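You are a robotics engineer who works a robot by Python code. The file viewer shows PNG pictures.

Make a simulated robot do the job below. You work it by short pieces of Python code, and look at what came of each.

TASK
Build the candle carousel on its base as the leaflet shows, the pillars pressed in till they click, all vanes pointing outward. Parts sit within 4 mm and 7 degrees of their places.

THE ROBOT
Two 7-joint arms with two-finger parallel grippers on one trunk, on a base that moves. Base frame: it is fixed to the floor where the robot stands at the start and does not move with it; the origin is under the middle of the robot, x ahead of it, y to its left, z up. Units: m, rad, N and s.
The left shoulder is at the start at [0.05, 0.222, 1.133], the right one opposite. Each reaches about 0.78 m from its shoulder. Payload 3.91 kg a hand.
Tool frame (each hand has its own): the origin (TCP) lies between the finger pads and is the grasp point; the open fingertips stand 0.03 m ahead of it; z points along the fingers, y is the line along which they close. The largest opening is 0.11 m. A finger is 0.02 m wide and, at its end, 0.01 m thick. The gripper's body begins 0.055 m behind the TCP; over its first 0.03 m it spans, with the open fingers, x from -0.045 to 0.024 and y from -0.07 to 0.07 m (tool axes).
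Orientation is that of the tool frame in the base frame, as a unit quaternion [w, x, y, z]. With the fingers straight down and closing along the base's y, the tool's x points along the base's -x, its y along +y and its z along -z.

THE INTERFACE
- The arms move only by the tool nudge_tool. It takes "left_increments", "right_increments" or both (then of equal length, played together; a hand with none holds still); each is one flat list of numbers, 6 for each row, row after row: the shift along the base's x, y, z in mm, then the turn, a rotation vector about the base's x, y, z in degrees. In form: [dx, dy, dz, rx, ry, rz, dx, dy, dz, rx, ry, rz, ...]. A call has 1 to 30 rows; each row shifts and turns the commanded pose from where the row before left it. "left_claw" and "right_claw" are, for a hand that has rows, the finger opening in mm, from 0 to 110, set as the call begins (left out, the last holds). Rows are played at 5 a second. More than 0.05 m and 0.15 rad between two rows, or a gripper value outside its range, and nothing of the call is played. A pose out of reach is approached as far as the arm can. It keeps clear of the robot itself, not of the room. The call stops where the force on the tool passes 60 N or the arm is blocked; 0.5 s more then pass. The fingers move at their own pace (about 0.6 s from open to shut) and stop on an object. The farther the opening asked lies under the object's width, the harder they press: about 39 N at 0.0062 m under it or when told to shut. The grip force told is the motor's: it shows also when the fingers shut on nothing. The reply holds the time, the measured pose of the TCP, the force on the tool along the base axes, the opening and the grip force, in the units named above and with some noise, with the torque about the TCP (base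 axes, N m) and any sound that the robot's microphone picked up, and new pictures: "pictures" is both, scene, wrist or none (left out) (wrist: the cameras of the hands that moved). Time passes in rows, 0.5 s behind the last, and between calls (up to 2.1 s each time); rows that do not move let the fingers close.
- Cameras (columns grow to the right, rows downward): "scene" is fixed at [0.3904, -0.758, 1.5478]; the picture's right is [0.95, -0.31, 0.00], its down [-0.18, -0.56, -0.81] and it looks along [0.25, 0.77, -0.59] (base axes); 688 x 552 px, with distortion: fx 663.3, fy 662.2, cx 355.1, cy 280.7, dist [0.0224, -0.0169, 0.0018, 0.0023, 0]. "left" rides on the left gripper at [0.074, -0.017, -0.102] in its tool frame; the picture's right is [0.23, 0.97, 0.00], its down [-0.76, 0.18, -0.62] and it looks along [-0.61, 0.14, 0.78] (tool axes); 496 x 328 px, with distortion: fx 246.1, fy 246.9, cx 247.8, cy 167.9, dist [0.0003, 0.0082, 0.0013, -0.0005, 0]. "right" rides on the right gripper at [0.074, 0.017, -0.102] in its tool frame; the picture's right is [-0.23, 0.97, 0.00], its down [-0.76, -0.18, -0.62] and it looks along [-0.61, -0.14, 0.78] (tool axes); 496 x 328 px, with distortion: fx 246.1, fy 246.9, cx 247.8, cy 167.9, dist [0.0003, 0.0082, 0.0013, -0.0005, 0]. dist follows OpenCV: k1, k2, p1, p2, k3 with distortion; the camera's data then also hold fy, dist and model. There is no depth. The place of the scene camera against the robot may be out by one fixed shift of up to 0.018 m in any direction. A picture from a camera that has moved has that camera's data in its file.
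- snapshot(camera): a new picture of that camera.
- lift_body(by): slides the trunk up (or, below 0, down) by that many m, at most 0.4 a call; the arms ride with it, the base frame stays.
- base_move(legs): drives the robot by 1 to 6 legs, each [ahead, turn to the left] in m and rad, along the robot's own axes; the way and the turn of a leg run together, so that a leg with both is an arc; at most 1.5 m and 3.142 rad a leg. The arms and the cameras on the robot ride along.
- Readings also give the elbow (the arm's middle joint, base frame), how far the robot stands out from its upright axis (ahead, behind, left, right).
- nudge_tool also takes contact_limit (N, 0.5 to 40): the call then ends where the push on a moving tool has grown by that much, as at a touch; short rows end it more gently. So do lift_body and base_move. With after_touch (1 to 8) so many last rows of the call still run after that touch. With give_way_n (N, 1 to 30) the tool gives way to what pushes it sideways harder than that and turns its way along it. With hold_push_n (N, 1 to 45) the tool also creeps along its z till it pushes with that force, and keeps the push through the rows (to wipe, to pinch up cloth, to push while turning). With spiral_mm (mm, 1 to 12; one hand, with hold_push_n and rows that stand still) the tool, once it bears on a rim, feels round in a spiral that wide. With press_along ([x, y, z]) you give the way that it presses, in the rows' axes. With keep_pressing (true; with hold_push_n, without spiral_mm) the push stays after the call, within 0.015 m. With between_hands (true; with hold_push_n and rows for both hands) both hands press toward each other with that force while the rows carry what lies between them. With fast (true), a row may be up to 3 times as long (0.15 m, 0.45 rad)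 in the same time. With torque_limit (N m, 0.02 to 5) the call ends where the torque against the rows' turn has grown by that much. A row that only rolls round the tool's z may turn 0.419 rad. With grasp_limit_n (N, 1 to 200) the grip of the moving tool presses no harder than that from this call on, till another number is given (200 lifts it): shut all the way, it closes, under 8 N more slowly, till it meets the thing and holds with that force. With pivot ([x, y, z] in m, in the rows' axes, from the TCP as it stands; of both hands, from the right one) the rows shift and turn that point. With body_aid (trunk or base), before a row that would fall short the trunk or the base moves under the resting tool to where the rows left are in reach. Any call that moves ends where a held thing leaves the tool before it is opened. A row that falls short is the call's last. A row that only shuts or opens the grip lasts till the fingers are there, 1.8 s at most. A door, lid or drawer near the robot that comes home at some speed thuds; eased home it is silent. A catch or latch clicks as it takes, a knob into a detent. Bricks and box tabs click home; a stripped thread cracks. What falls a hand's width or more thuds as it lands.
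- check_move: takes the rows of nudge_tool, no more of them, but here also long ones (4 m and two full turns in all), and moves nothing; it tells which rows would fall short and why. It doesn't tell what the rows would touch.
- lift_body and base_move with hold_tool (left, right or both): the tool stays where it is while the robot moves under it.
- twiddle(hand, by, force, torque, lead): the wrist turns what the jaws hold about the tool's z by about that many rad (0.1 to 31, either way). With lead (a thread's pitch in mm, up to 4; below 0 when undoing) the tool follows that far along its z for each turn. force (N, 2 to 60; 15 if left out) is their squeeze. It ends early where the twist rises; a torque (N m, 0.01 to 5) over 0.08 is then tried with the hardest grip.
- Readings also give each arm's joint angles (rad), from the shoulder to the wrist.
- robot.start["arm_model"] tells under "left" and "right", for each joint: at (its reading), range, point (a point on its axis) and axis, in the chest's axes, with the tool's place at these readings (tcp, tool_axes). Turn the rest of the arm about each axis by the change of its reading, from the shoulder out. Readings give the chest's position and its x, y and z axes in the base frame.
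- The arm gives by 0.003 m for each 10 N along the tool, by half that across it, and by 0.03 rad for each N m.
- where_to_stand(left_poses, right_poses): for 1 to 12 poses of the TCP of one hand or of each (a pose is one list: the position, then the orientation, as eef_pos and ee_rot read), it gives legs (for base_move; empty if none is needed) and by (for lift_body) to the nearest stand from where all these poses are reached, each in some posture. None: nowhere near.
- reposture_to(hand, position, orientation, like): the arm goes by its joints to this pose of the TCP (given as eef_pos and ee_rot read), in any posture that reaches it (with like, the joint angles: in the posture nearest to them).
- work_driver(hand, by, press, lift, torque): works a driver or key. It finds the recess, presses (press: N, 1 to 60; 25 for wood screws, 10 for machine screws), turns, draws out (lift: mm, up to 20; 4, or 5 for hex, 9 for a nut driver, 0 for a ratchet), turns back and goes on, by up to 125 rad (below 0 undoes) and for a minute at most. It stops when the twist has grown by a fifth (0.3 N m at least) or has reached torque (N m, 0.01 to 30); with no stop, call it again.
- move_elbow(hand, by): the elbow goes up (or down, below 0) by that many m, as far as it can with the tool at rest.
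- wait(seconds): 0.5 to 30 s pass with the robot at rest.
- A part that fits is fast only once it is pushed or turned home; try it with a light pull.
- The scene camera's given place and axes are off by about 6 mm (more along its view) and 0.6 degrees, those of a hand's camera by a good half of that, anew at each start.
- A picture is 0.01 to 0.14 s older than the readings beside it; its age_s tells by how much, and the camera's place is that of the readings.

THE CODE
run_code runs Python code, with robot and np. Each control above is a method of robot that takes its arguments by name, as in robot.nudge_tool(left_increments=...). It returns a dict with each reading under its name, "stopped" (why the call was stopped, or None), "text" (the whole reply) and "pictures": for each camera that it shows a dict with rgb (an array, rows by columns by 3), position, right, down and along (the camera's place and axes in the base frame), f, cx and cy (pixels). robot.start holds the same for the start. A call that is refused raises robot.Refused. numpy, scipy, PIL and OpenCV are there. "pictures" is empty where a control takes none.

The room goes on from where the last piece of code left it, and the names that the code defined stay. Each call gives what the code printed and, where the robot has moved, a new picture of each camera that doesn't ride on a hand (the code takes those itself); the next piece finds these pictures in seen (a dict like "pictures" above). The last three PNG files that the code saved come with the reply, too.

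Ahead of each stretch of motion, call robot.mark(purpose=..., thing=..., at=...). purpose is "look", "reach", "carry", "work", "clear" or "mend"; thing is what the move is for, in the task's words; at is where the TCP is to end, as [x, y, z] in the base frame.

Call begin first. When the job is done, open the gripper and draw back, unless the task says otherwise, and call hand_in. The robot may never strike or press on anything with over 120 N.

Request:
begin()

```text
The code runs in /workdir/runs/start0.
t: 0.0
left_eef_pos: [0.3777, 0.1403, 1.1467]
left_ee_rot: [0.0, -0.001, 1.0, 0.0]
left_ft_force: [0.2, 0.2, 0.2]
left_ft_torque: [0.01, 0.01, -0.02]
left_grip_width: 0.1101
left_finger_force: 0.0
left_joint angles: [1.936, 0.654, -1.326, 1.799, -1.157, 1.939, -1.88]
left_elbow: [0.2811, 0.3878, 1.2255]
right_eef_pos: [0.3851, -0.1188, 1.1377]
right_ee_rot: [0.0, 0.0, 1.0, 0.0]
right_ft_force: [-0.4, 0.4, -0.3]
right_ft_torque: [0.0, -0.03, 0.01]
right_grip_width: 0.1102
right_finger_force: 0.0
right_joint angles: [1.801, 0.559, -1.192, 1.772, -1.251, 2.011, -1.817]
right_elbow: [0.3037, -0.3634, 1.1981]
trunk travel left (down, up): [-0.375, 0.107]
robot x, y, heading: [-0.0007, -0.0015, -0.002]
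stands out: [0.431, 0.293, 0.453, 0.432]
chest position: [-0.0006, -0.0002, 1.1332]
chest axes: [[1.0, 0.0, 0.0], [0.0, 1.0, 0.0], [0.0, 0.0, 1.0]]
at 0 s; pictures: scene
```

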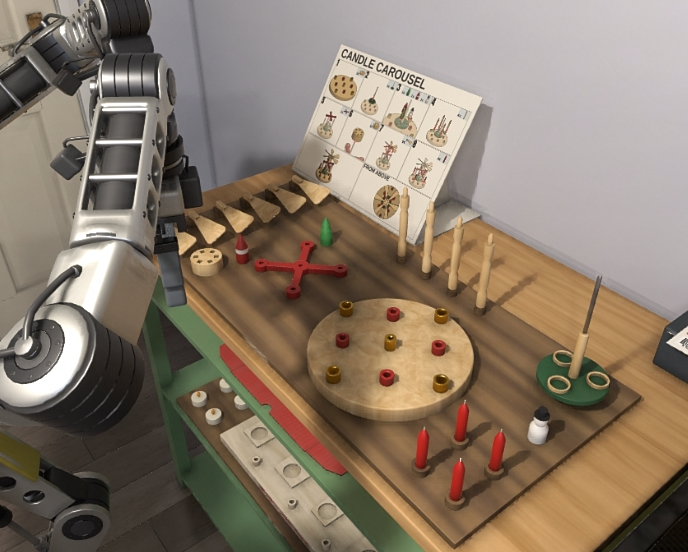

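```python
from PIL import Image
import cv2, json
print(robot.start.keys())
print(robot.start['text'] if 'text' in robot.start else '')
for c in ['scene','left','right']:
    r = robot.snapshot(camera=c)
    p = r['pictures'][c]
    print(c, {k:v for k,v in p.items() if k!='rgb'})
    im = Image.fromarray(p['rgb'])
    im = im.resize((im.width*2, im.height*2), Image.LANCZOS)
    im.save(f'{c}0.png')
print(robot.start['arm_model'])
print([m for m in dir(robot) if not m.startswith('_')])
```

```text
dict_keys(['stopped', 'text', 't', 'left_eef_pos', 'left_ee_rot', 'left_ft_force', 'left_ft_torque', 'left_grip_width', 'left_finger_force', 'left_joint angles', 'left_elbow', 'right_eef_pos', 'right_ee_rot', 'right_ft_force', 'right_ft_torque', 'right_grip_width', 'right_finger_force', 'right_joint angles', 'right_elbow', 'trunk travel left (down, up)', 'robot x, y, heading', 'stands out', 'chest position', 'chest axes', 'pictures', 'arm_model'])
t: 0.0
left_eef_pos: [0.3777, 0.1403, 1.1467]
left_ee_rot: [0.0, -0.001, 1.0, 0.0]
left_ft_force: [0.2, 0.2, 0.2]
left_ft_torque: [0.01, 0.01, -0.02]
left_grip_width: 0.1101
left_finger_force: 0.0
left_joint angles: [1.936, 0.654, -1.326, 1.799, -1.157, 1.939, -1.88]
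left_elbow: [0.2811, 0.3878, 1.2255]
right_eef_pos: [0.3851, -0.1188, 1.1377]
right_ee_rot: [0.0, 0.0, 1.0, 0.0]
right_ft_force: [-0.4, 0.4, -0.3]
right_ft_torque: [0.0, -0.03, 0.01]
right_grip_width: 0.1102
right_finger_force: 0.0
right_joint angles: [1.801, 0.559, -1.192, 1.772, -1.251, 2.011, -1.817]
right_elbow: [0.3037, -0.3634, 1.1981]
trunk travel left (down, up): [-0.375, 0.107]
robot x, y, heading: [-0.0007, -0.0015, -0.002]
stands out: [0.431, 0.293, 0.453, 0.432]
chest position: [-0.0006, -0.0002, 1.1332]
chest axes: [[1.0, 0.0, 0.0], [0.0, 1.0, 0.0], [0.0, 0.0, 1.0]]
scene {'position': array([ 0.3904, -0.758 ,  1.5478]), 'right': array([ 0.9506, -0.3103,  0.    ]), 'down': array([-0.1835, -0.5622, -0.8063]), 'along': array([ 0.2502,  0.7665, -0.5914]), 'f': 663.3, 'cx': 355.1, 'cy': 280.7, 'fy': 662.2, 'dist': array([ 0.0224, -0.0169,  0.0018,  0.0023,  0.    ]), 'model': 'radial', 'age_s': 0.026}
left {'position': array([0.3033, 0.1219, 1.2502]), 'right': array([-2.278e-01,  9.737e-01, -5.000e-04]), 'down': array([0.7605, 0.1782, 0.6244]), 'along': array([ 0.6081,  0.1419, -0.7811]), 'f': 246.1, 'cx': 247.8, 'cy': 167.9, 'fy': 246.9, 'dist': array([ 0.0003,  0.0082,  0.0013, -0.0005,  0.    ]), 'model': 'radial', 'age_s': 0.025}
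right {'position': array([ 0.3101, -0.1017,  1.2397]), 'right': array([ 0.2303,  0.9732, -0.0014]), 'down': array([ 0.7622, -0.1795,  0.622 ]), 'along': array([ 0.605 , -0.1443, -0.7831]), 'f': 246.1, 'cx': 247.8, 'cy': 167.9, 'fy': 246.9, 'dist': array([ 0.0003,  0.0082,  0.0013, -0.0005,  0.    ]), 'model': 'radial', 'age_s': 0.041}
{'left': {'at': [1.93592, 0.6538, -1.32628, 1.79961, -1.15698, 1.93976, -1.87955], 'range': [[-1.15192, 2.96706], [-0.40143, 2.56563], [-2.56563, 2.56563], [0.03491, 2.51327], [-2.86234, 2.86234], [-2.00713, 2.00713], [-3.00197, 3.00197]], 'point': [[0.05, 0.1578, 0.0], [0.05, 0.2222, 0.0], [0.1162, 0.2765, 0.0253], [0.28, 0.3878, 0.0931], [0.3227, 0.3143, 0.1339], [0.3784, 0.1404, 0.2046], [0.3784, 0.1404, 0.1496]], 'axis': [[0.0, -1.0, 0.0], [-0.357, 0.0, 0.9341], [-0.7415, -0.6082, -0.2834], [0.484, -0.1922, -0.8537], [-0.2844, 0.8881, -0.3612], [0.9523, 0.305, 0.0001], [-0.0003, 0.0005, 1.0]], 'slides': [False, False, False, False, False, False, False], 'tcp': [0.3785, 0.1403, 0.0146], 'tool_axes': [[-1.0, -0.0012, -0.0003], [-0.0012, 1.0, -0.0005], [0.0003, -0.0005, -1.0]]}, 'right': {'at': [1.80101, 0.55851, -1.19189, 1.77081, -1.25158, 2.00992, -1.81724], 'range': [[-1.15192, 2.96706], [-0.40143, 2.56563], [-2.56563, 2.56563], [0.03491, 2.51327], [-2.86234, 2.86234], [-2.00713, 2.00713], [-3.00197, 3.00197]], 'point': [[0.05, -0.1578, 0.0], [0.05, -0.2222, 0.0], [0.1237, -0.2695, 0.0173], [0.3036, -0.3642, 0.067], [0.3419, -0.2906, 0.1118], [0.3856, -0.1187, 0.195], [0.3856, -0.1187, 0.14]], 'axis': [[0.0, -1.0, 0.0], [0.2281, 0.0, -0.9736], [0.8257, -0.5299, 0.1935], [-0.4028, -0.3137, 0.8598], [0.223, 0.8775, 0.4246], [-0.9693, 0.246, 0.0008], [-0.0009, -0.0004, -1.0]], 'slides': [False, False, False, False, False, False, False], 'tcp':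 [0.3854, -0.1188, 0.005], 'tool_axes': [[-1.0, 0.0021, 0.0009], [0.0021, 1.0, -0.0004], [-0.0009, -0.0004, -1.0]]}}
['Refused', 'start']
at 0 s; pictures: scene0.png, left0.png, right0.png
```

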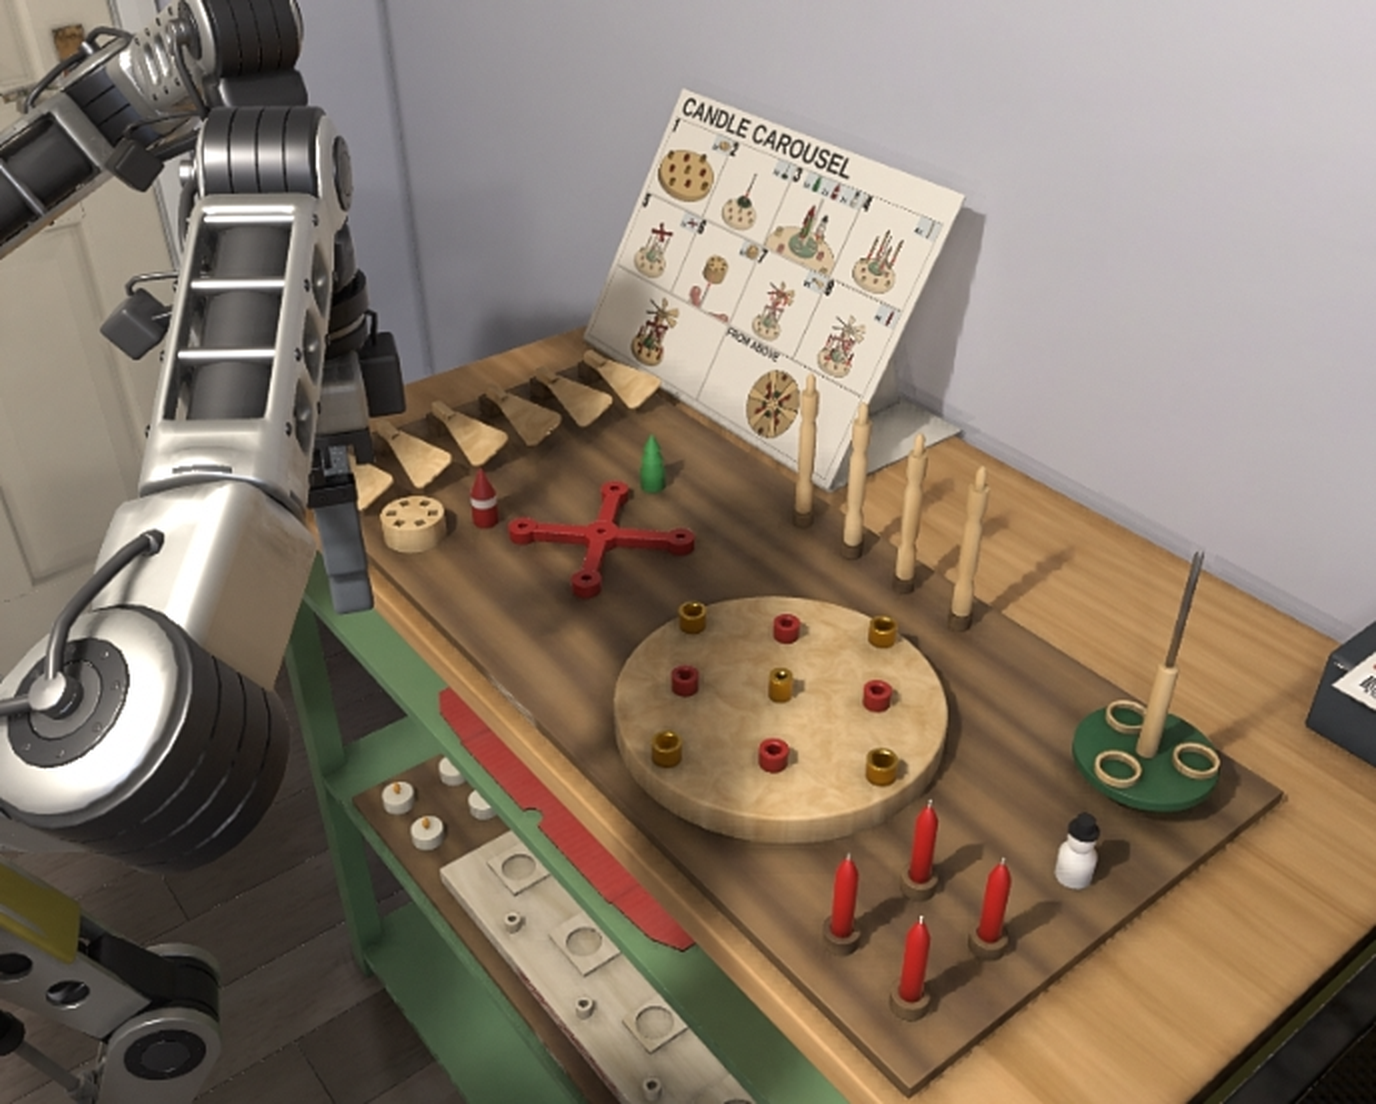

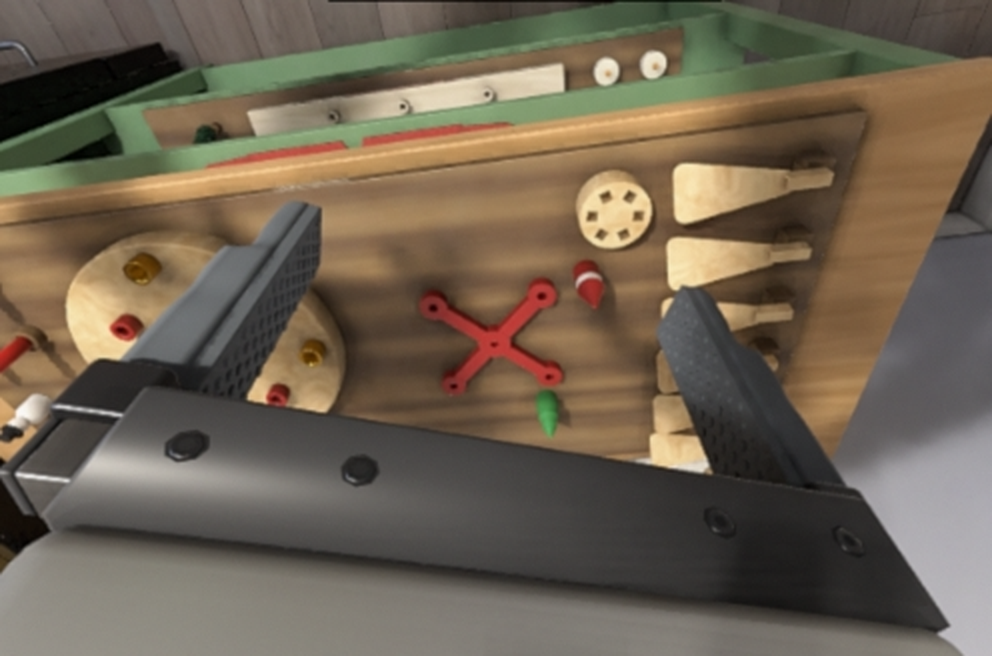

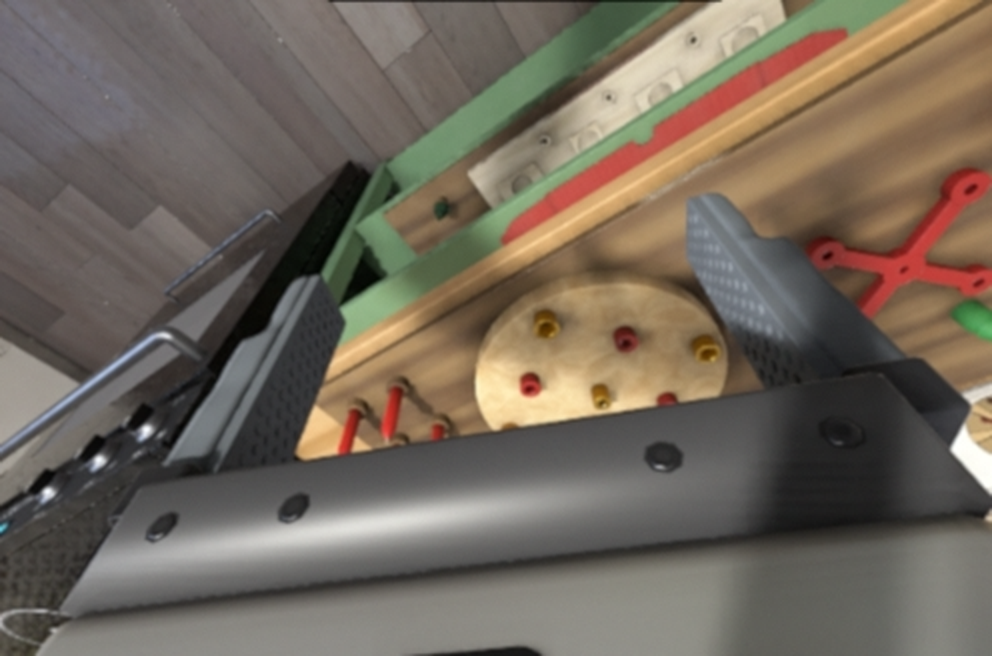

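```python
def avgsnap(c, n=6):
    ps=[robot.snapshot(camera=c)['pictures'][c] for _ in range(n)]
    p=dict(ps[-1]); p['rgb']=np.mean([q['rgb'].astype(float) for q in ps],0)
    for k in ['position','right','down','along']:
        p[k]=np.mean([q[k] for q in ps],0)
    return p
def crop(p, x0,y0,x1,y1, s, name, grid=None):
    a=np.clip(p['rgb'],0,255).astype(np.uint8)[y0:y1,x0:x1]
    im=cv2.resize(a,None,fx=s,fy=s,interpolation=cv2.INTER_CUBIC)
    if grid:
        for x in range((x0//grid+1)*grid,x1,grid):
            X=int((x-x0+0.5)*s); cv2.line(im,(X,0),(X,8),(255,255,0),1); cv2.putText(im,str(x),(X-12,20),0,0.4,(255,255,0),1)
        for y in range((y0//grid+1)*grid,y1,grid):
            Y=int((y-y0+0.5)*s); cv2.line(im,(0,Y),(8,Y),(255,255,0),1); cv2.putText(im,str(y),(10,Y+4),0,0.4,(255,255,0),1)
    if name: Image.fromarray(im).save(name)
    return im
S0=avgsnap('scene',16); L0=avgsnap('left',8); R0=avgsnap('right',8)
src=np.float32([[341.5,45],[482,97.5],[416,243],[292,169]])
W,H=1400,1100
M=cv2.getPerspectiveTransform(src,np.float32([[0,0],[W,0],[W,H],[0,H]]))
im=cv2.warpPerspective(S0['rgb'].astype(np.float32),M,(W,H),flags=cv2.INTER_LANCZOS4)
Image.fromarray(np.clip(im,0,255).astype(np.uint8)).save('leaf.png')
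crop(S0,160,160,370,310,7,'a.png',10)
crop(S0,380,170,650,530,4,'b.png',20)
```

```text
at 0 s; pictures: leaf.png, a.png, b.png
```

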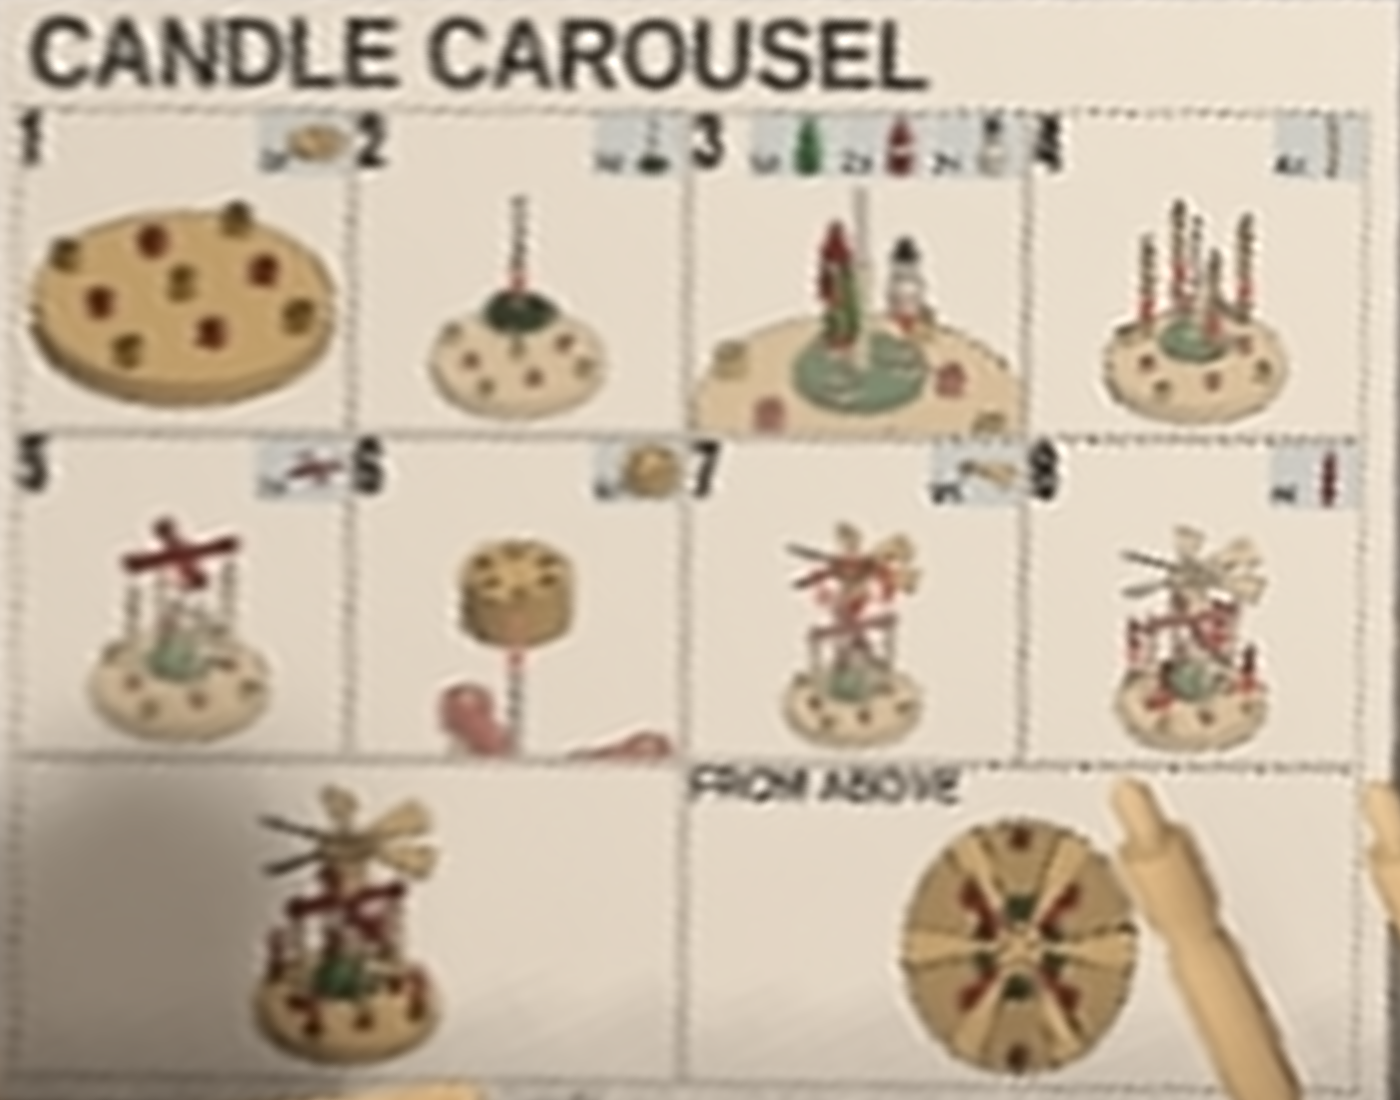

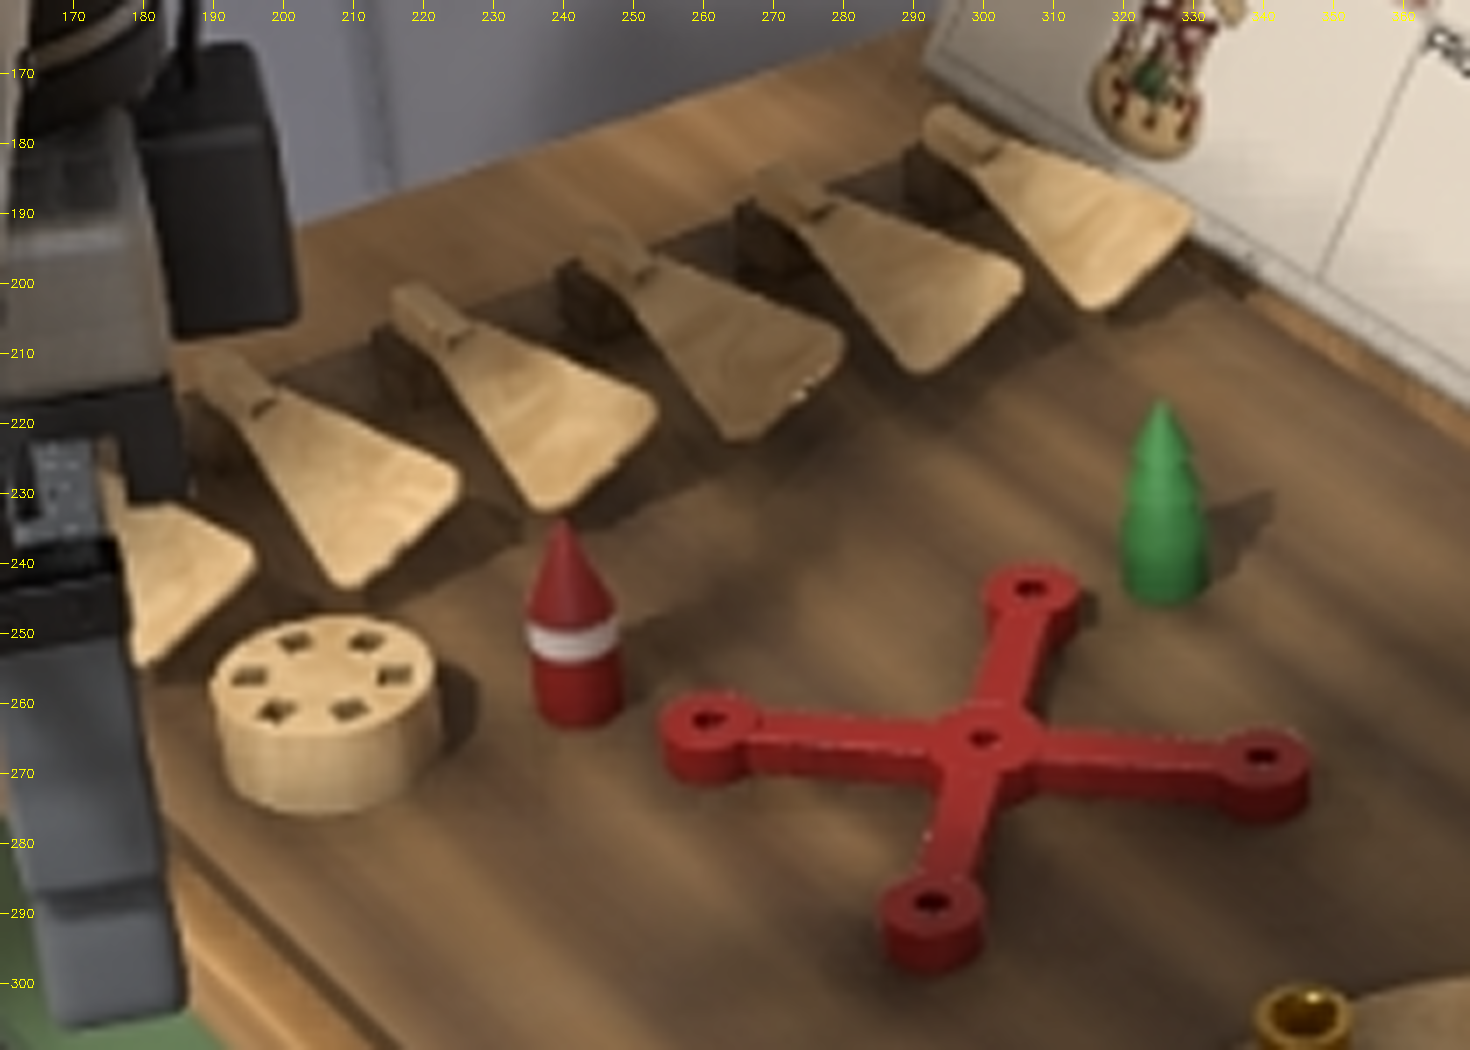

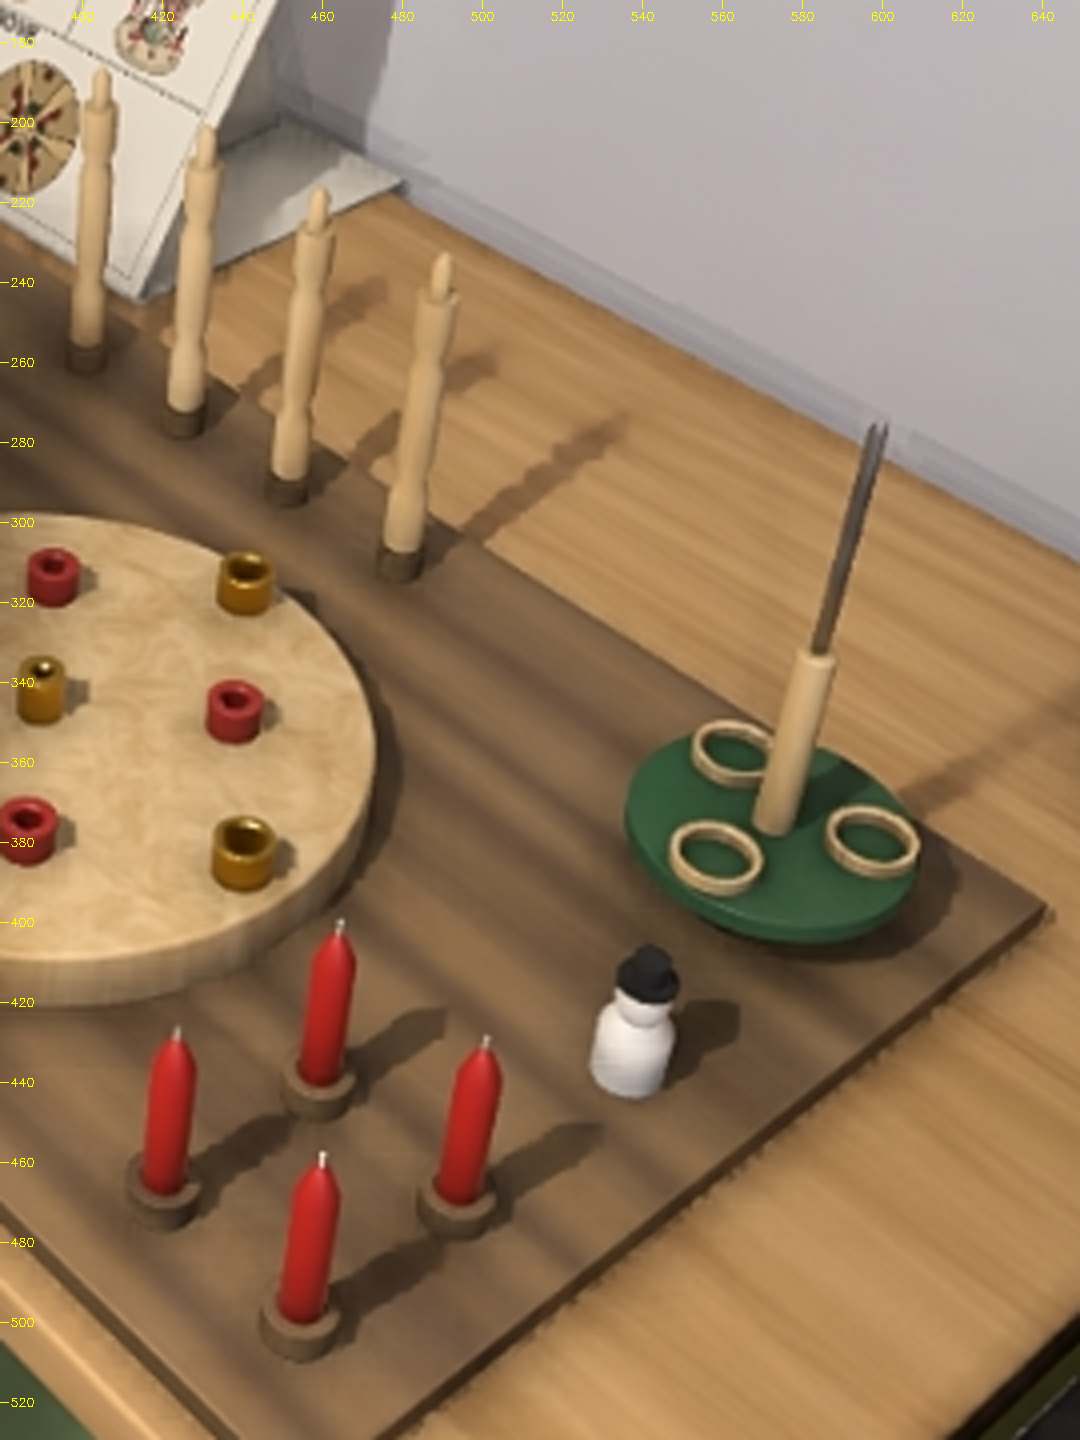

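```python
crop(S0,300,285,480,425,8,'a.png',10)
crop(L0,195,60,435,245,6,'b.png',10)
crop(R0,150,70,496,240,4,'c.png',10)
```

```text
at 0 s; pictures: a.png, b.png, c.png
```

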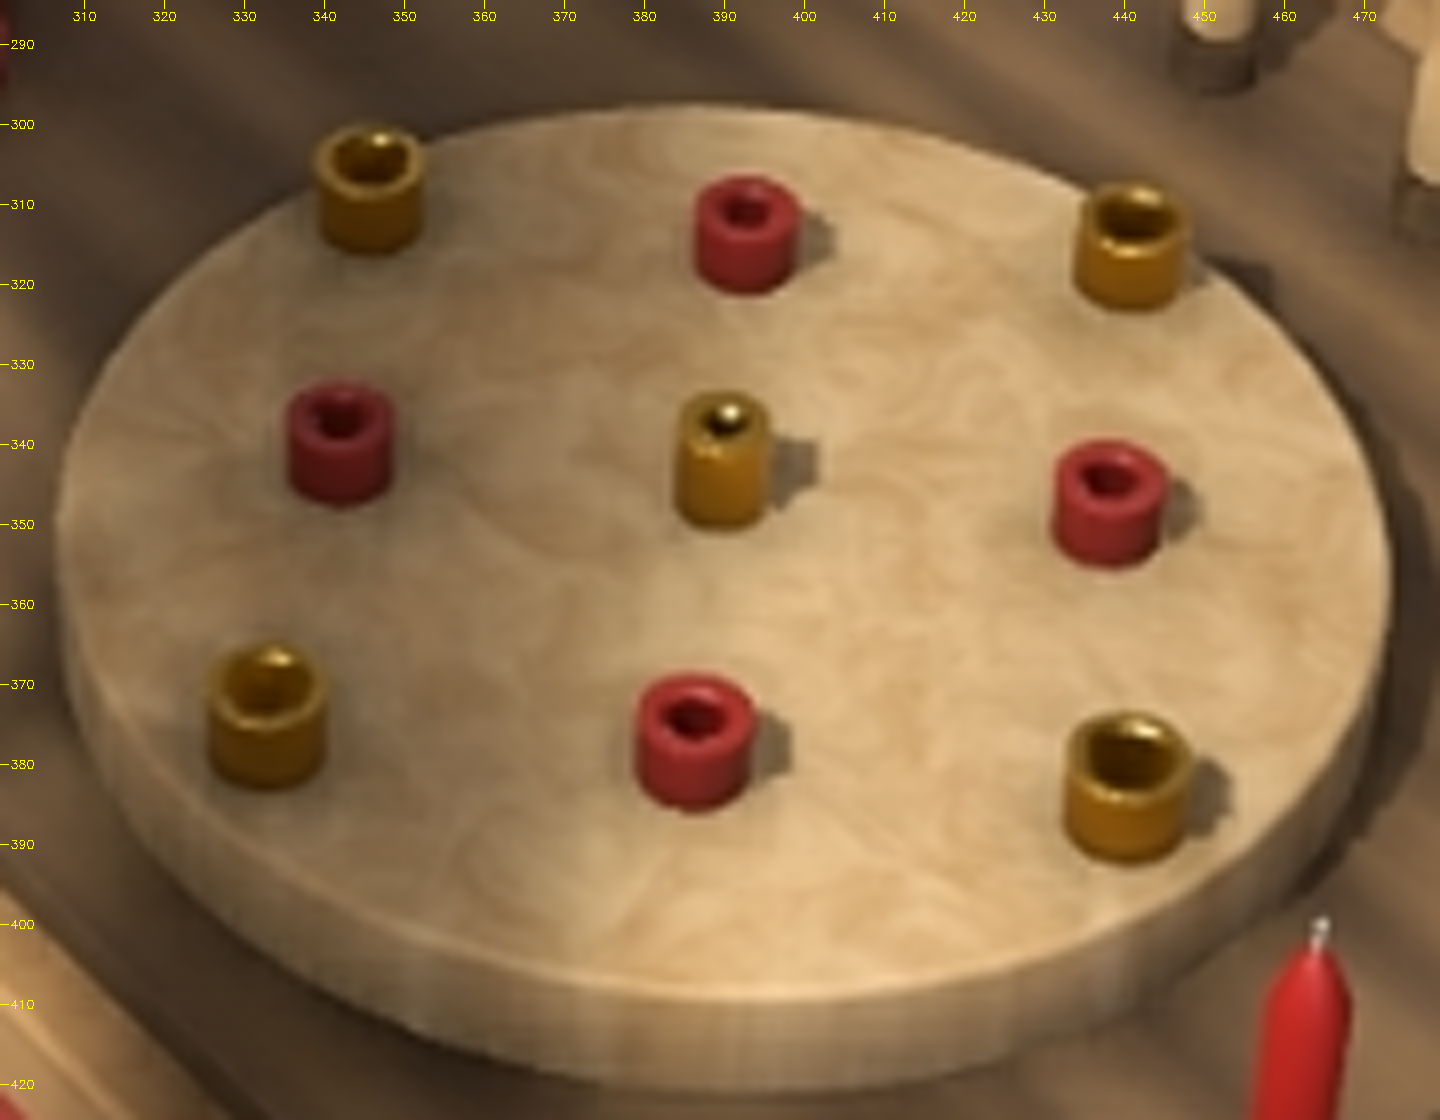

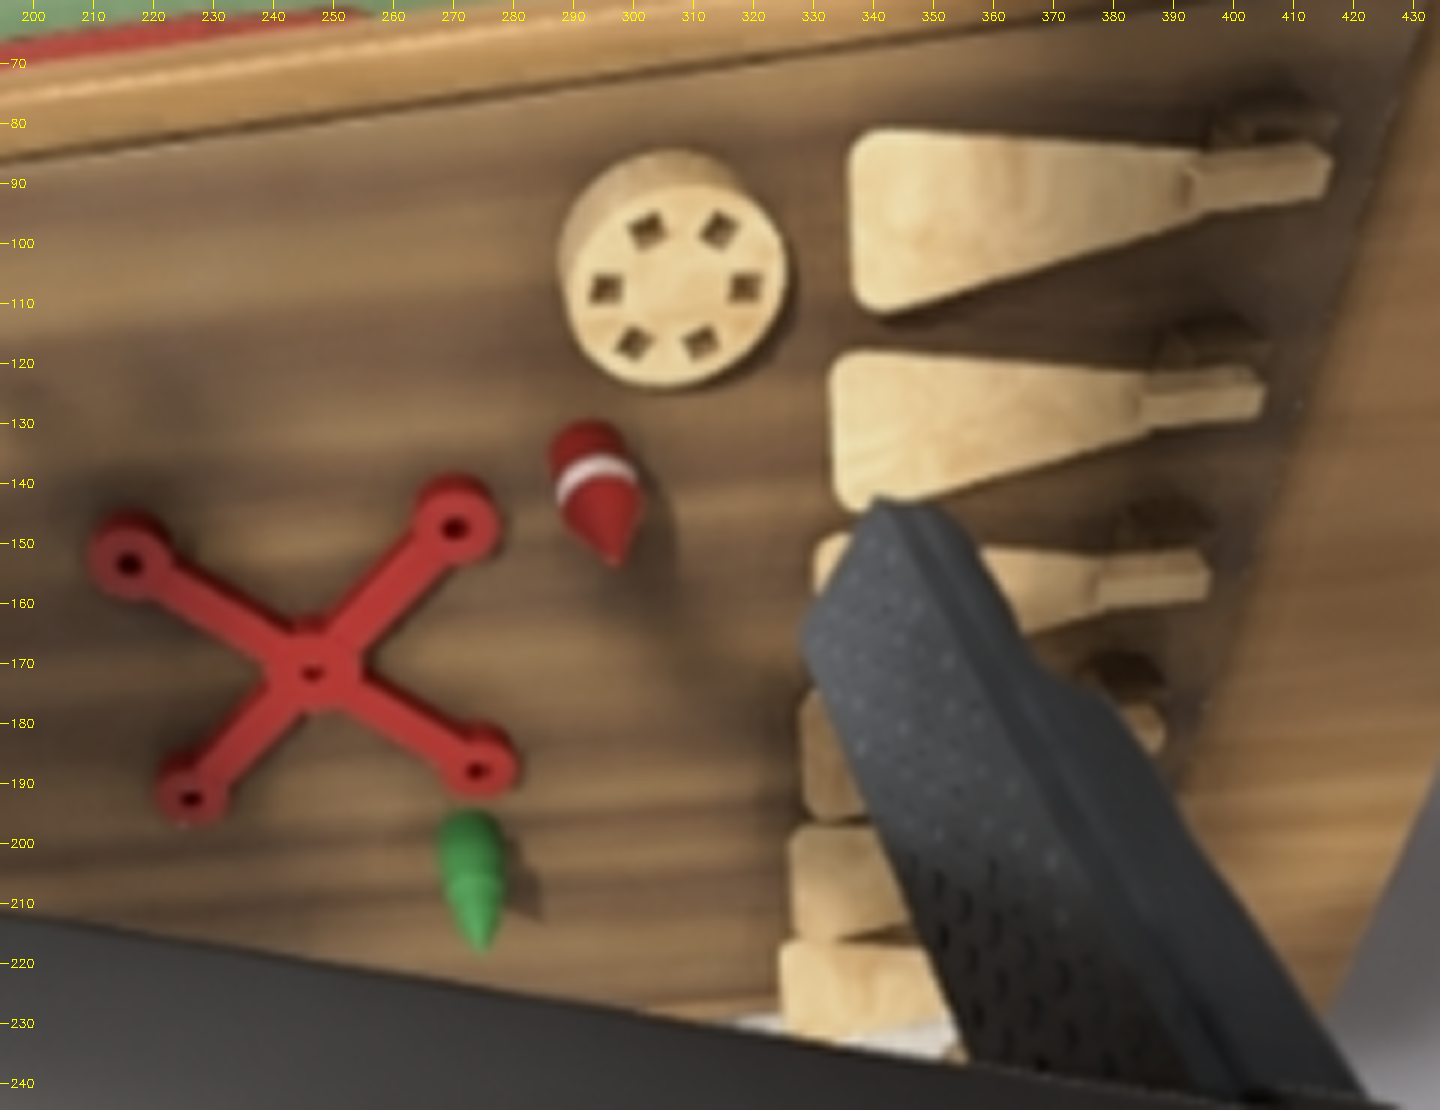

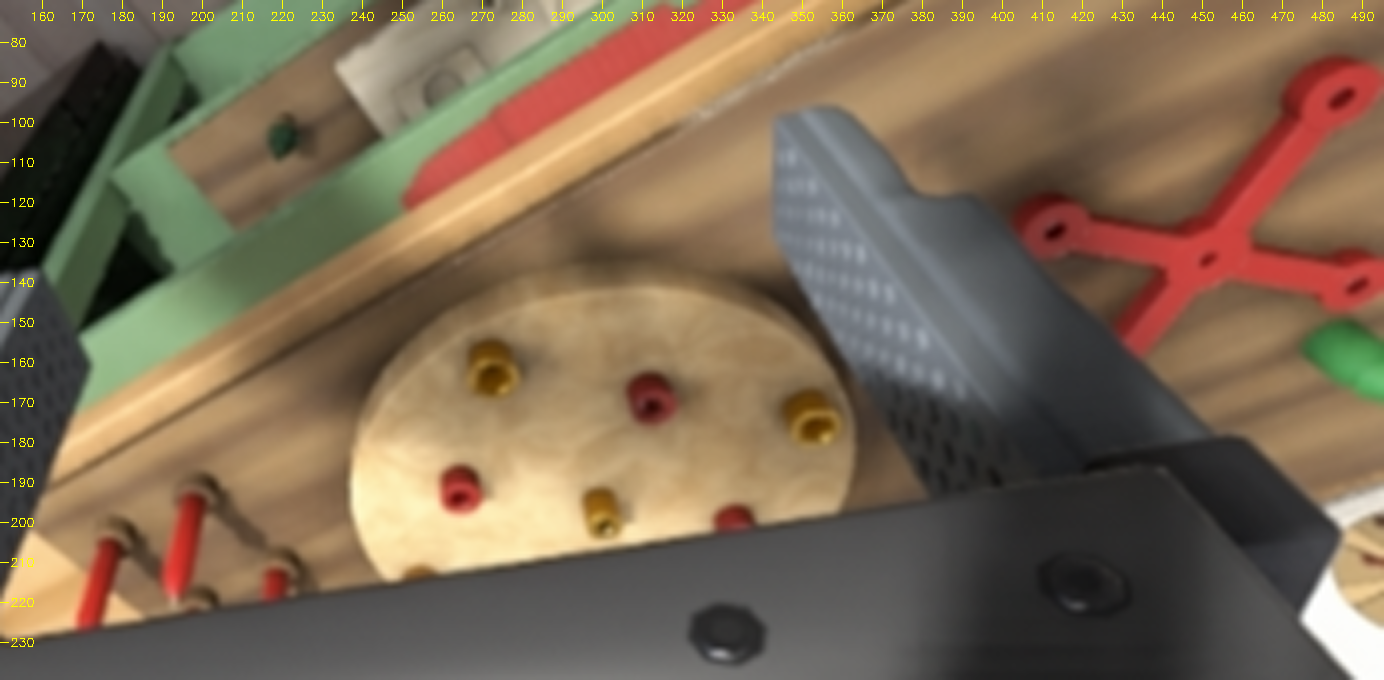

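```python
from scipy.spatial.transform import Rotation as Rot
from scipy.optimize import least_squares
np.set_printoptions(precision=4,suppress=True,linewidth=160)
def camR(p):
    R=np.array([p['right'],p['down'],p['along']]).T
    u,_,vt=np.linalg.svd(R); return u@vt
def Kof(p): return np.array([[p['f'],0,p['cx']],[0,p['fy'],p['cy']],[0,0,1]])
def proj(p,X):
    X=np.atleast_2d(np.array(X,float)); c=(X-p['position'])@camR(p)
    x=c[:,0]/c[:,2]; y=c[:,1]/c[:,2]; k1,k2,p1,p2,k3=p['dist']; r2=x*x+y*y
    f=1+k1*r2+k2*r2*r2+k3*r2**3
    xd=x*f+2*p1*x*y+p2*(r2+2*x*x); yd=y*f+p1*(r2+2*y*y)+2*p2*x*y
    return np.c_[p['f']*xd+p['cx'],p['fy']*yd+p['cy']].squeeze()
def ray(p,uv):
    n=cv2.undistortPoints(np.array([[uv]],float),Kof(p),np.array(p['dist'],float))[0,0]
    d=camR(p)@np.array([n[0],n[1],1]); return np.array(p['position']),d/np.linalg.norm(d)
def onz(p,uv,z):
    o,d=ray(p,uv); return o+d*(z-o[2])/d[2]
def tri(obs):
    A=np.zeros((3,3));b=np.zeros(3)
    for p,uv in obs:
        o,d=ray(p,uv); P=np.eye(3)-np.outer(d,d); A+=P;b+=P@o
    X=np.linalg.solve(A,b)
    return X,[np.round(proj(p,X)-uv,1) for p,uv in obs]
def px(x0,y0,s): return lambda X,Y: np.array([x0+(X+0.5)/s-0.5,y0+(Y+0.5)/s-0.5])
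sa=px(300,285,8); sb=px(160,160,7); sc=px(380,170,4); la=px(195,60,6); ra=px(150,70,4)
OS={'B1':sa(370,160),'B2':sa(1133,218),'B3':sa(267,684),'B4':sa(1129,755),'R1':sa(747,210),'R2':sa(340,417),'R3':sa(1111,477),'R4':sa(696,716),'C':sa(724,420),
'Xnp':sb(708,720),'Xfp':sb(1031,589),'Xfm':sb(1262,755),'Xnm':sb(931,903),'Xc':sb(983,738),'santa':sb(565,517),'tree':sb(1161,398)}
for i,q in enumerate([(248,677),(296,642),(367,640),(394,675),(349,710),(275,711)]): OS[f'H{i}']=sb(*q)
OL={'Xnm':la(128,564),'Xnp':la(455,527),'Xfp':la(477,770),'Xfm':la(191,798),'Xc':la(312,673),'santa':la(615,570),'tree':la(483,955)}
for i,q in enumerate([(718,230),(745,288),(702,343),(633,344),(605,289),(647,231)]): OL[f'H{i}']=la(*q)
OR={'B3':ra(494,377),'B1':ra(815,425),'R2':ra(652,406),'R4':ra(461,495),'C':ra(605,524),'Xnm':ra(1055,231),'Xnp':ra(1341,98),'Xc':ra(1208,260),'Xfp':ra(1357,285)}
for k in OS:
    obs=[(S0,OS[k])]+([(L0,OL[k])] if k in OL else [])+([(R0,OR[k])] if k in OR else [])
    if len(obs)>1: print(k,*tri(obs))
    if len(obs)>2: print('   LR',*tri(obs[1:]))
crop(L0,0,90,200,230,7,'b.png',10)
```

```text
B1 [0.6272 0.0149 0.9081] [array([-0.2,  0.4]), array([0.3, 0.3])]
B3 [ 0.5669 -0.1188  0.9094] [array([-0.1,  0.1]), array([0. , 0.1])]
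R2 [ 0.5998 -0.0545  0.9077] [array([-0.1,  0.2]), array([0.1, 0.1])]
R4 [ 0.6353 -0.1458  0.9059] [array([-0.1,  0.2]), array([0.1, 0.2])]
C [ 0.6641 -0.0819  0.9119] [array([-0.2,  0.3]), array([0.2, 0.2])]
Xnp [0.5346 0.2165 0.8768] [array([ 1.5, -0.4]), array([-0.8, -1.9]), array([ 2.6, -0.2])]
   LR [0.5411 0.2208 0.8687] [array([ 0.2, -1. ]), array([0.1, 1.2])]
Xfp [0.6284 0.2519 0.8768] [array([ 1.3, -0.9]), array([-0.8, -1.9]), array([2. , 0.1])]
   LR [0.6367 0.257  0.8695] [array([ 0.2, -1.1]), array([0.3, 1.2])]
Xfm [0.6635 0.1596 0.8782] [array([ 1. , -1.5]), array([-0.2, -1.5])]
Xnm [0.5698 0.122  0.8779] [array([ 1.6, -0.4]), array([-1. , -1.9]), array([ 2.1, -0. ])]
   LR [0.5774 0.1244 0.8695] [array([ 0.2, -1. ]), array([0.2, 1.1])]
Xc [0.5991 0.1867 0.8777] [array([ 1.5, -0.7]), array([-0.9, -1.8]), array([ 2.1, -0.2])]
   LR [0.6074 0.1907 0.8696] [array([ 0.2, -0.9]), array([0.2, 1. ])]
santa [0.5084 0.2512 0.9241] [array([ 1.1, -1.4]), array([-0.2, -1.9])]
tree [0.6677 0.2627 0.924 ] [array([ 0.8, -1.8]), array([-0.4, -1.8])]
H0 [0.4249 0.2542 0.89  ] [array([ 1.2, -0.9]), array([ 0.1, -1.8])]
H1 [0.4384 0.2674 0.8894] [array([ 1.1, -0.9]), array([ 0.1, -1.6])]
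H2 [0.4557 0.2624 0.8896] [array([ 1. , -0.9]), array([ 0. , -1.5])]
H3 [0.46   0.2445 0.8895] [array([ 1.1, -1. ]), array([-0. , -1.6])]
H4 [0.4469 0.2318 0.8897] [array([ 1.1, -0.9]), array([ 0. , -1.6])]
H5 [0.4294 0.2367 0.8899] [array([ 1.2, -0.9]), array([ 0.1, -1.7])]
at 0 s; pictures: b.png
```

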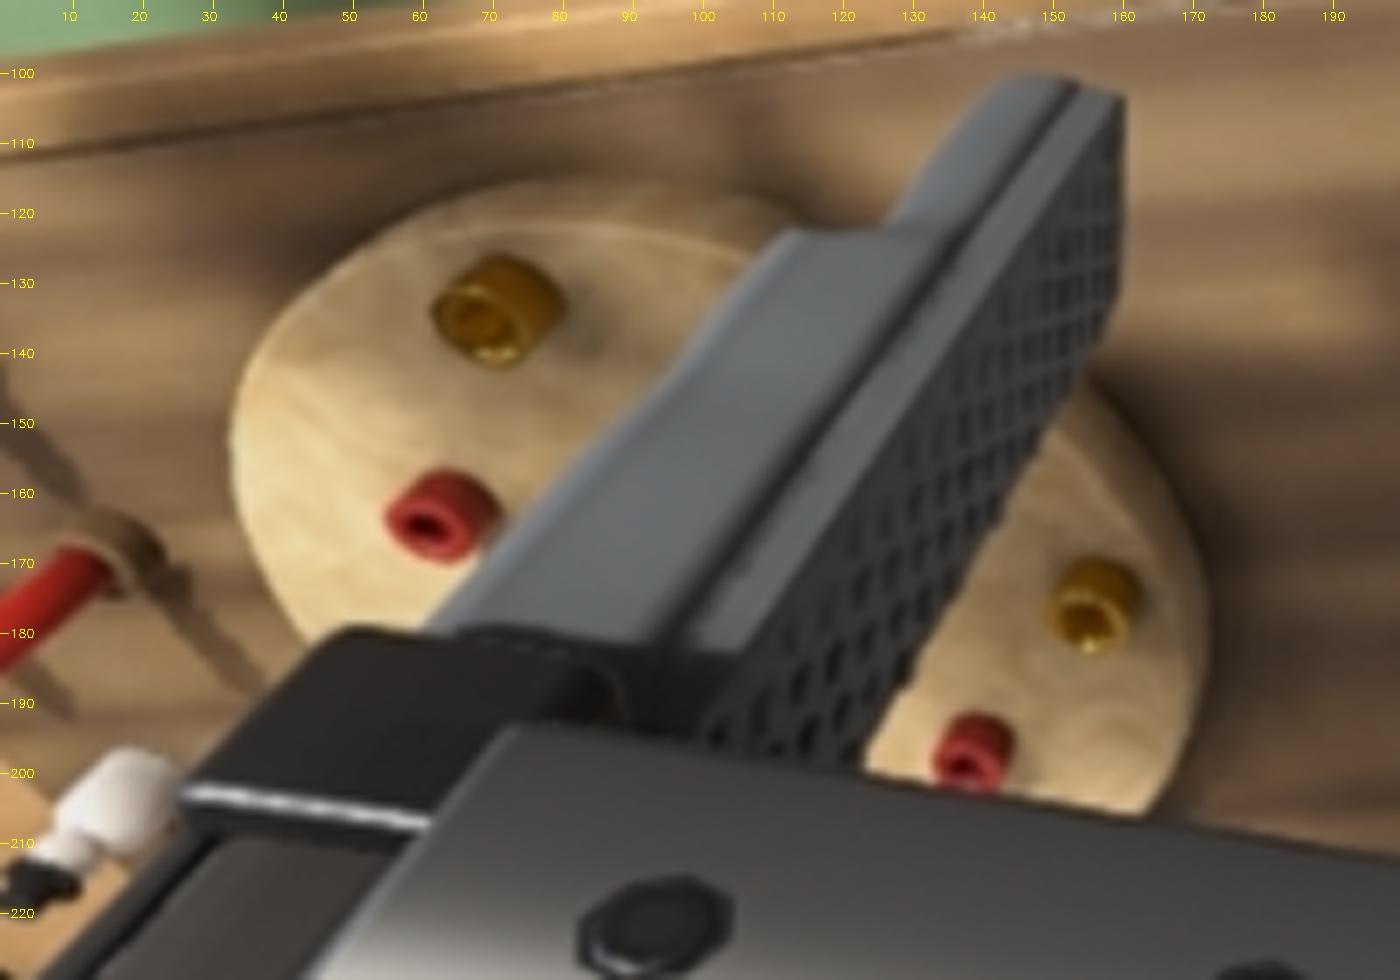

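```python
lb=px(0,90,7)
OL.update({'B3':lb(481,326),'R4':lb(428,525),'B1':lb(1085,620),'R1':lb(965,765)})
# generic bundle adjustment: camera corrections in the camera's own axes
def corr(p,c):
    q=dict(p); R=camR(p); R2=R@Rot.from_rotvec(c[3:]).as_matrix()
    q['position']=np.array(p['position'])+R@c[:3]; q['right'],q['down'],q['along']=R2.T; return q
VIEWS=[('scene',S0,OS),('left',L0,OL),('right',R0,OR)]
GROUPS=[['B1','B2','B3','B4'],['R1','R2','R3','R4'],['Xnp','Xfp','Xfm','Xnm','Xc'],[f'H{i}' for i in range(6)]]
CAL={'scene':np.zeros(6),'left':np.zeros(6),'right':np.zeros(6)}
PT={}
def bundle(views,groups,extra=None,verbose=True):
    global CAL
    names=sorted({k for v in views for k in v[2]})
    X0=[]
    for k in names:
        obs=[(corr(p,CAL[c]),o[k]) for c,p,o in views if k in o]
        X0.append(PT[k] if k in PT else (tri(obs)[0] if len(obs)>1 else onz(*obs[0],0.9)))
    X0=np.array(X0); idx={k:i for i,k in enumerate(names)}
    cams=['scene','left','right']; nv=len(views)
    def f(x,rep=False):
        C={c:x[6*i:6*i+6] for i,c in enumerate(cams)}; V=x[18:18+6*nv].reshape(-1,6); P=x[18+6*nv:].reshape(-1,3); r=[]
        for j,(c,p,o) in enumerate(views):
            ks=list(o); e=np.atleast_2d(proj(corr(p,C[c]+V[j]),P[[idx[k] for k in ks]]))-np.array([o[k] for k in ks])
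            if rep: print(j,c,'rms %.2f'%np.sqrt((e**2).mean()),{k:np.round(v,1).tolist() for k,v in zip(ks,e) if np.abs(v).max()>0.8})
            r+=list(e.ravel()/0.3)
            r+=list(V[j][:3]/(0.0003 if c!='scene' else 1e-5))+list(V[j][3:]/(0.001 if c!='scene' else 1e-5))
        r+=list(C['scene'][:3]/0.010)+list(C['scene'][3:]/0.008)
        for c in cams[1:]: r+=list(C[c][:3]/0.0025)+list(C[c][3:]/0.005)
        for g in groups:
            z=P[[idx[k] for k in g if k in idx],2]
            if len(z): r+=list((z-z.mean())/0.0002)
        r+=list((P-X0).ravel()/1.0)
        if extra: r+=list(extra({k:P[idx[k]] for k in names},C))
        return np.array(r)
    x0=np.r_[np.concatenate([CAL[c] for c in cams]),np.zeros(6*nv),X0.ravel()]
    s=least_squares(f,x0,x_scale=0.001,loss='soft_l1',f_scale=2.0)
    if verbose: f(s.x,True)
    for i,c in enumerate(cams): CAL[c]=s.x[6*i:6*i+6].copy()
    P=s.x[18+6*nv:].reshape(-1,3)
    sd=np.sqrt(np.diag(np.linalg.pinv(s.jac.T@s.jac)))
    for k in names: PT[k]=P[idx[k]].copy()
    if verbose:
        for i,c in enumerate(cams): print(c,CAL[c][:3]*1000,np.degrees(CAL[c][3:]),'sd',np.round(sd[6*i:6*i+3]*1000,1),np.round(np.degrees(sd[6*i+3:6*i+6]),2))
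    return {k:sd[18+6*nv:].reshape(-1,3)[idx[k]] for k in names}
sd=bundle(VIEWS,GROUPS)
for k in PT: print(k,PT[k],np.round(sd[k]*1000,1))
S=corr(S0,CAL['scene']);L=corr(L0,CAL['left']);R=corr(R0,CAL['right'])
for k in ['B1','B2','B3','B4','R1','R2','R3','R4']:
    d=PT[k]-PT['C']; print(k,np.hypot(*d[:2]),np.degrees(np.arctan2(d[1],d[0])))
for k in ['Xnp','Xfp','Xfm','Xnm']:
    d=PT[k]-PT['Xc']; print(k,np.hypot(*d[:2]),np.degrees(np.arctan2(d[1],d[0])))
```

```text
0 scene rms 0.09 {}
1 left rms 0.07 {}
2 right rms 0.13 {}
scene [ 5.3302  9.2032 -3.3186] [ 0.55   -0.0536 -0.2141] sd [5.6 5.1 8.5] [0.21 0.25 0.22]
left [-1.1998 -1.1181  0.127 ] [ 0.1046 -0.2817 -0.0988] sd [2.4 2.1 1.9] [0.22 0.24 0.18]
right [ 2.0379  0.5912 -0.9322] [-0.1849 -0.0044  0.0274] sd [2.3 2.1 2. ] [0.24 0.22 0.18]
B1 [0.633  0.0181 0.9056] [4.1 2.5 4.5]
B2 [ 0.768  -0.0437  0.9057] [5.5 2.9 4.5]
B3 [ 0.5725 -0.1175  0.9057] [3.6 2.6 4.5]
B4 [ 0.7072 -0.1788  0.9057] [4.9 3.1 4.5]
C [ 0.6703 -0.0801  0.9094] [4.5 2.7 4.5]
H0 [0.4258 0.2505 0.8915] [2.6 3.8 4.9]
H1 [0.4391 0.2634 0.8914] [2.7 4.  4.9]
H2 [0.4564 0.2586 0.8914] [2.8 3.9 4.9]
H3 [0.4608 0.2407 0.8914] [2.8 3.7 4.9]
H4 [0.4477 0.2282 0.8914] [2.7 3.6 4.9]
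H5 [0.4303 0.2331 0.8914] [2.6 3.6 4.9]
R1 [ 0.6991 -0.0161  0.9034] [4.8 2.6 4.5]
R2 [ 0.6059 -0.0517  0.9035] [3.9 2.5 4.5]
R3 [ 0.7345 -0.1097  0.9034] [5.2 2.9 4.5]
R4 [ 0.6411 -0.1451  0.9034] [4.2 2.9 4.5]
Xc [0.6002 0.1851 0.8793] [3.9 3.3 4.8]
Xfm [0.6649 0.1565 0.8792] [4.5 3.2 4.8]
Xfp [0.6289 0.2497 0.8792] [4.2 3.9 4.8]
Xnm [0.571  0.1205 0.8793] [3.6 2.8 4.8]
Xnp [0.5352 0.2141 0.8792] [3.3 3.5 4.8]
santa [0.5093 0.2481 0.9252] [3.2 3.8 4.5]
tree [0.6691 0.26   0.9249] [4.6 4.  4.4]
B1 0.10503732017265996 110.82574294701595
B2 0.10423605459232942 20.41449353667327
B3 0.10474630553042795 -159.0793451765738
B4 0.10537764977933764 -69.49760515868137
R1 0.07016874863038101 65.77170001934026
R2 0.07035750111779462 156.23326247690903
R3 0.07071425218149262 -24.76157328053653
R4 0.07125940076379982 -114.21903329900877
Xnp 0.0711236482900158 155.97105935202453
Xfp 0.07065516583481549 66.02924133277246
Xfm 0.07078956304301676 -23.900310356085566
Xnm 0.07089840426946023 -114.30318603647845
at 0 s; pictures: none, as the robot has not moved
```

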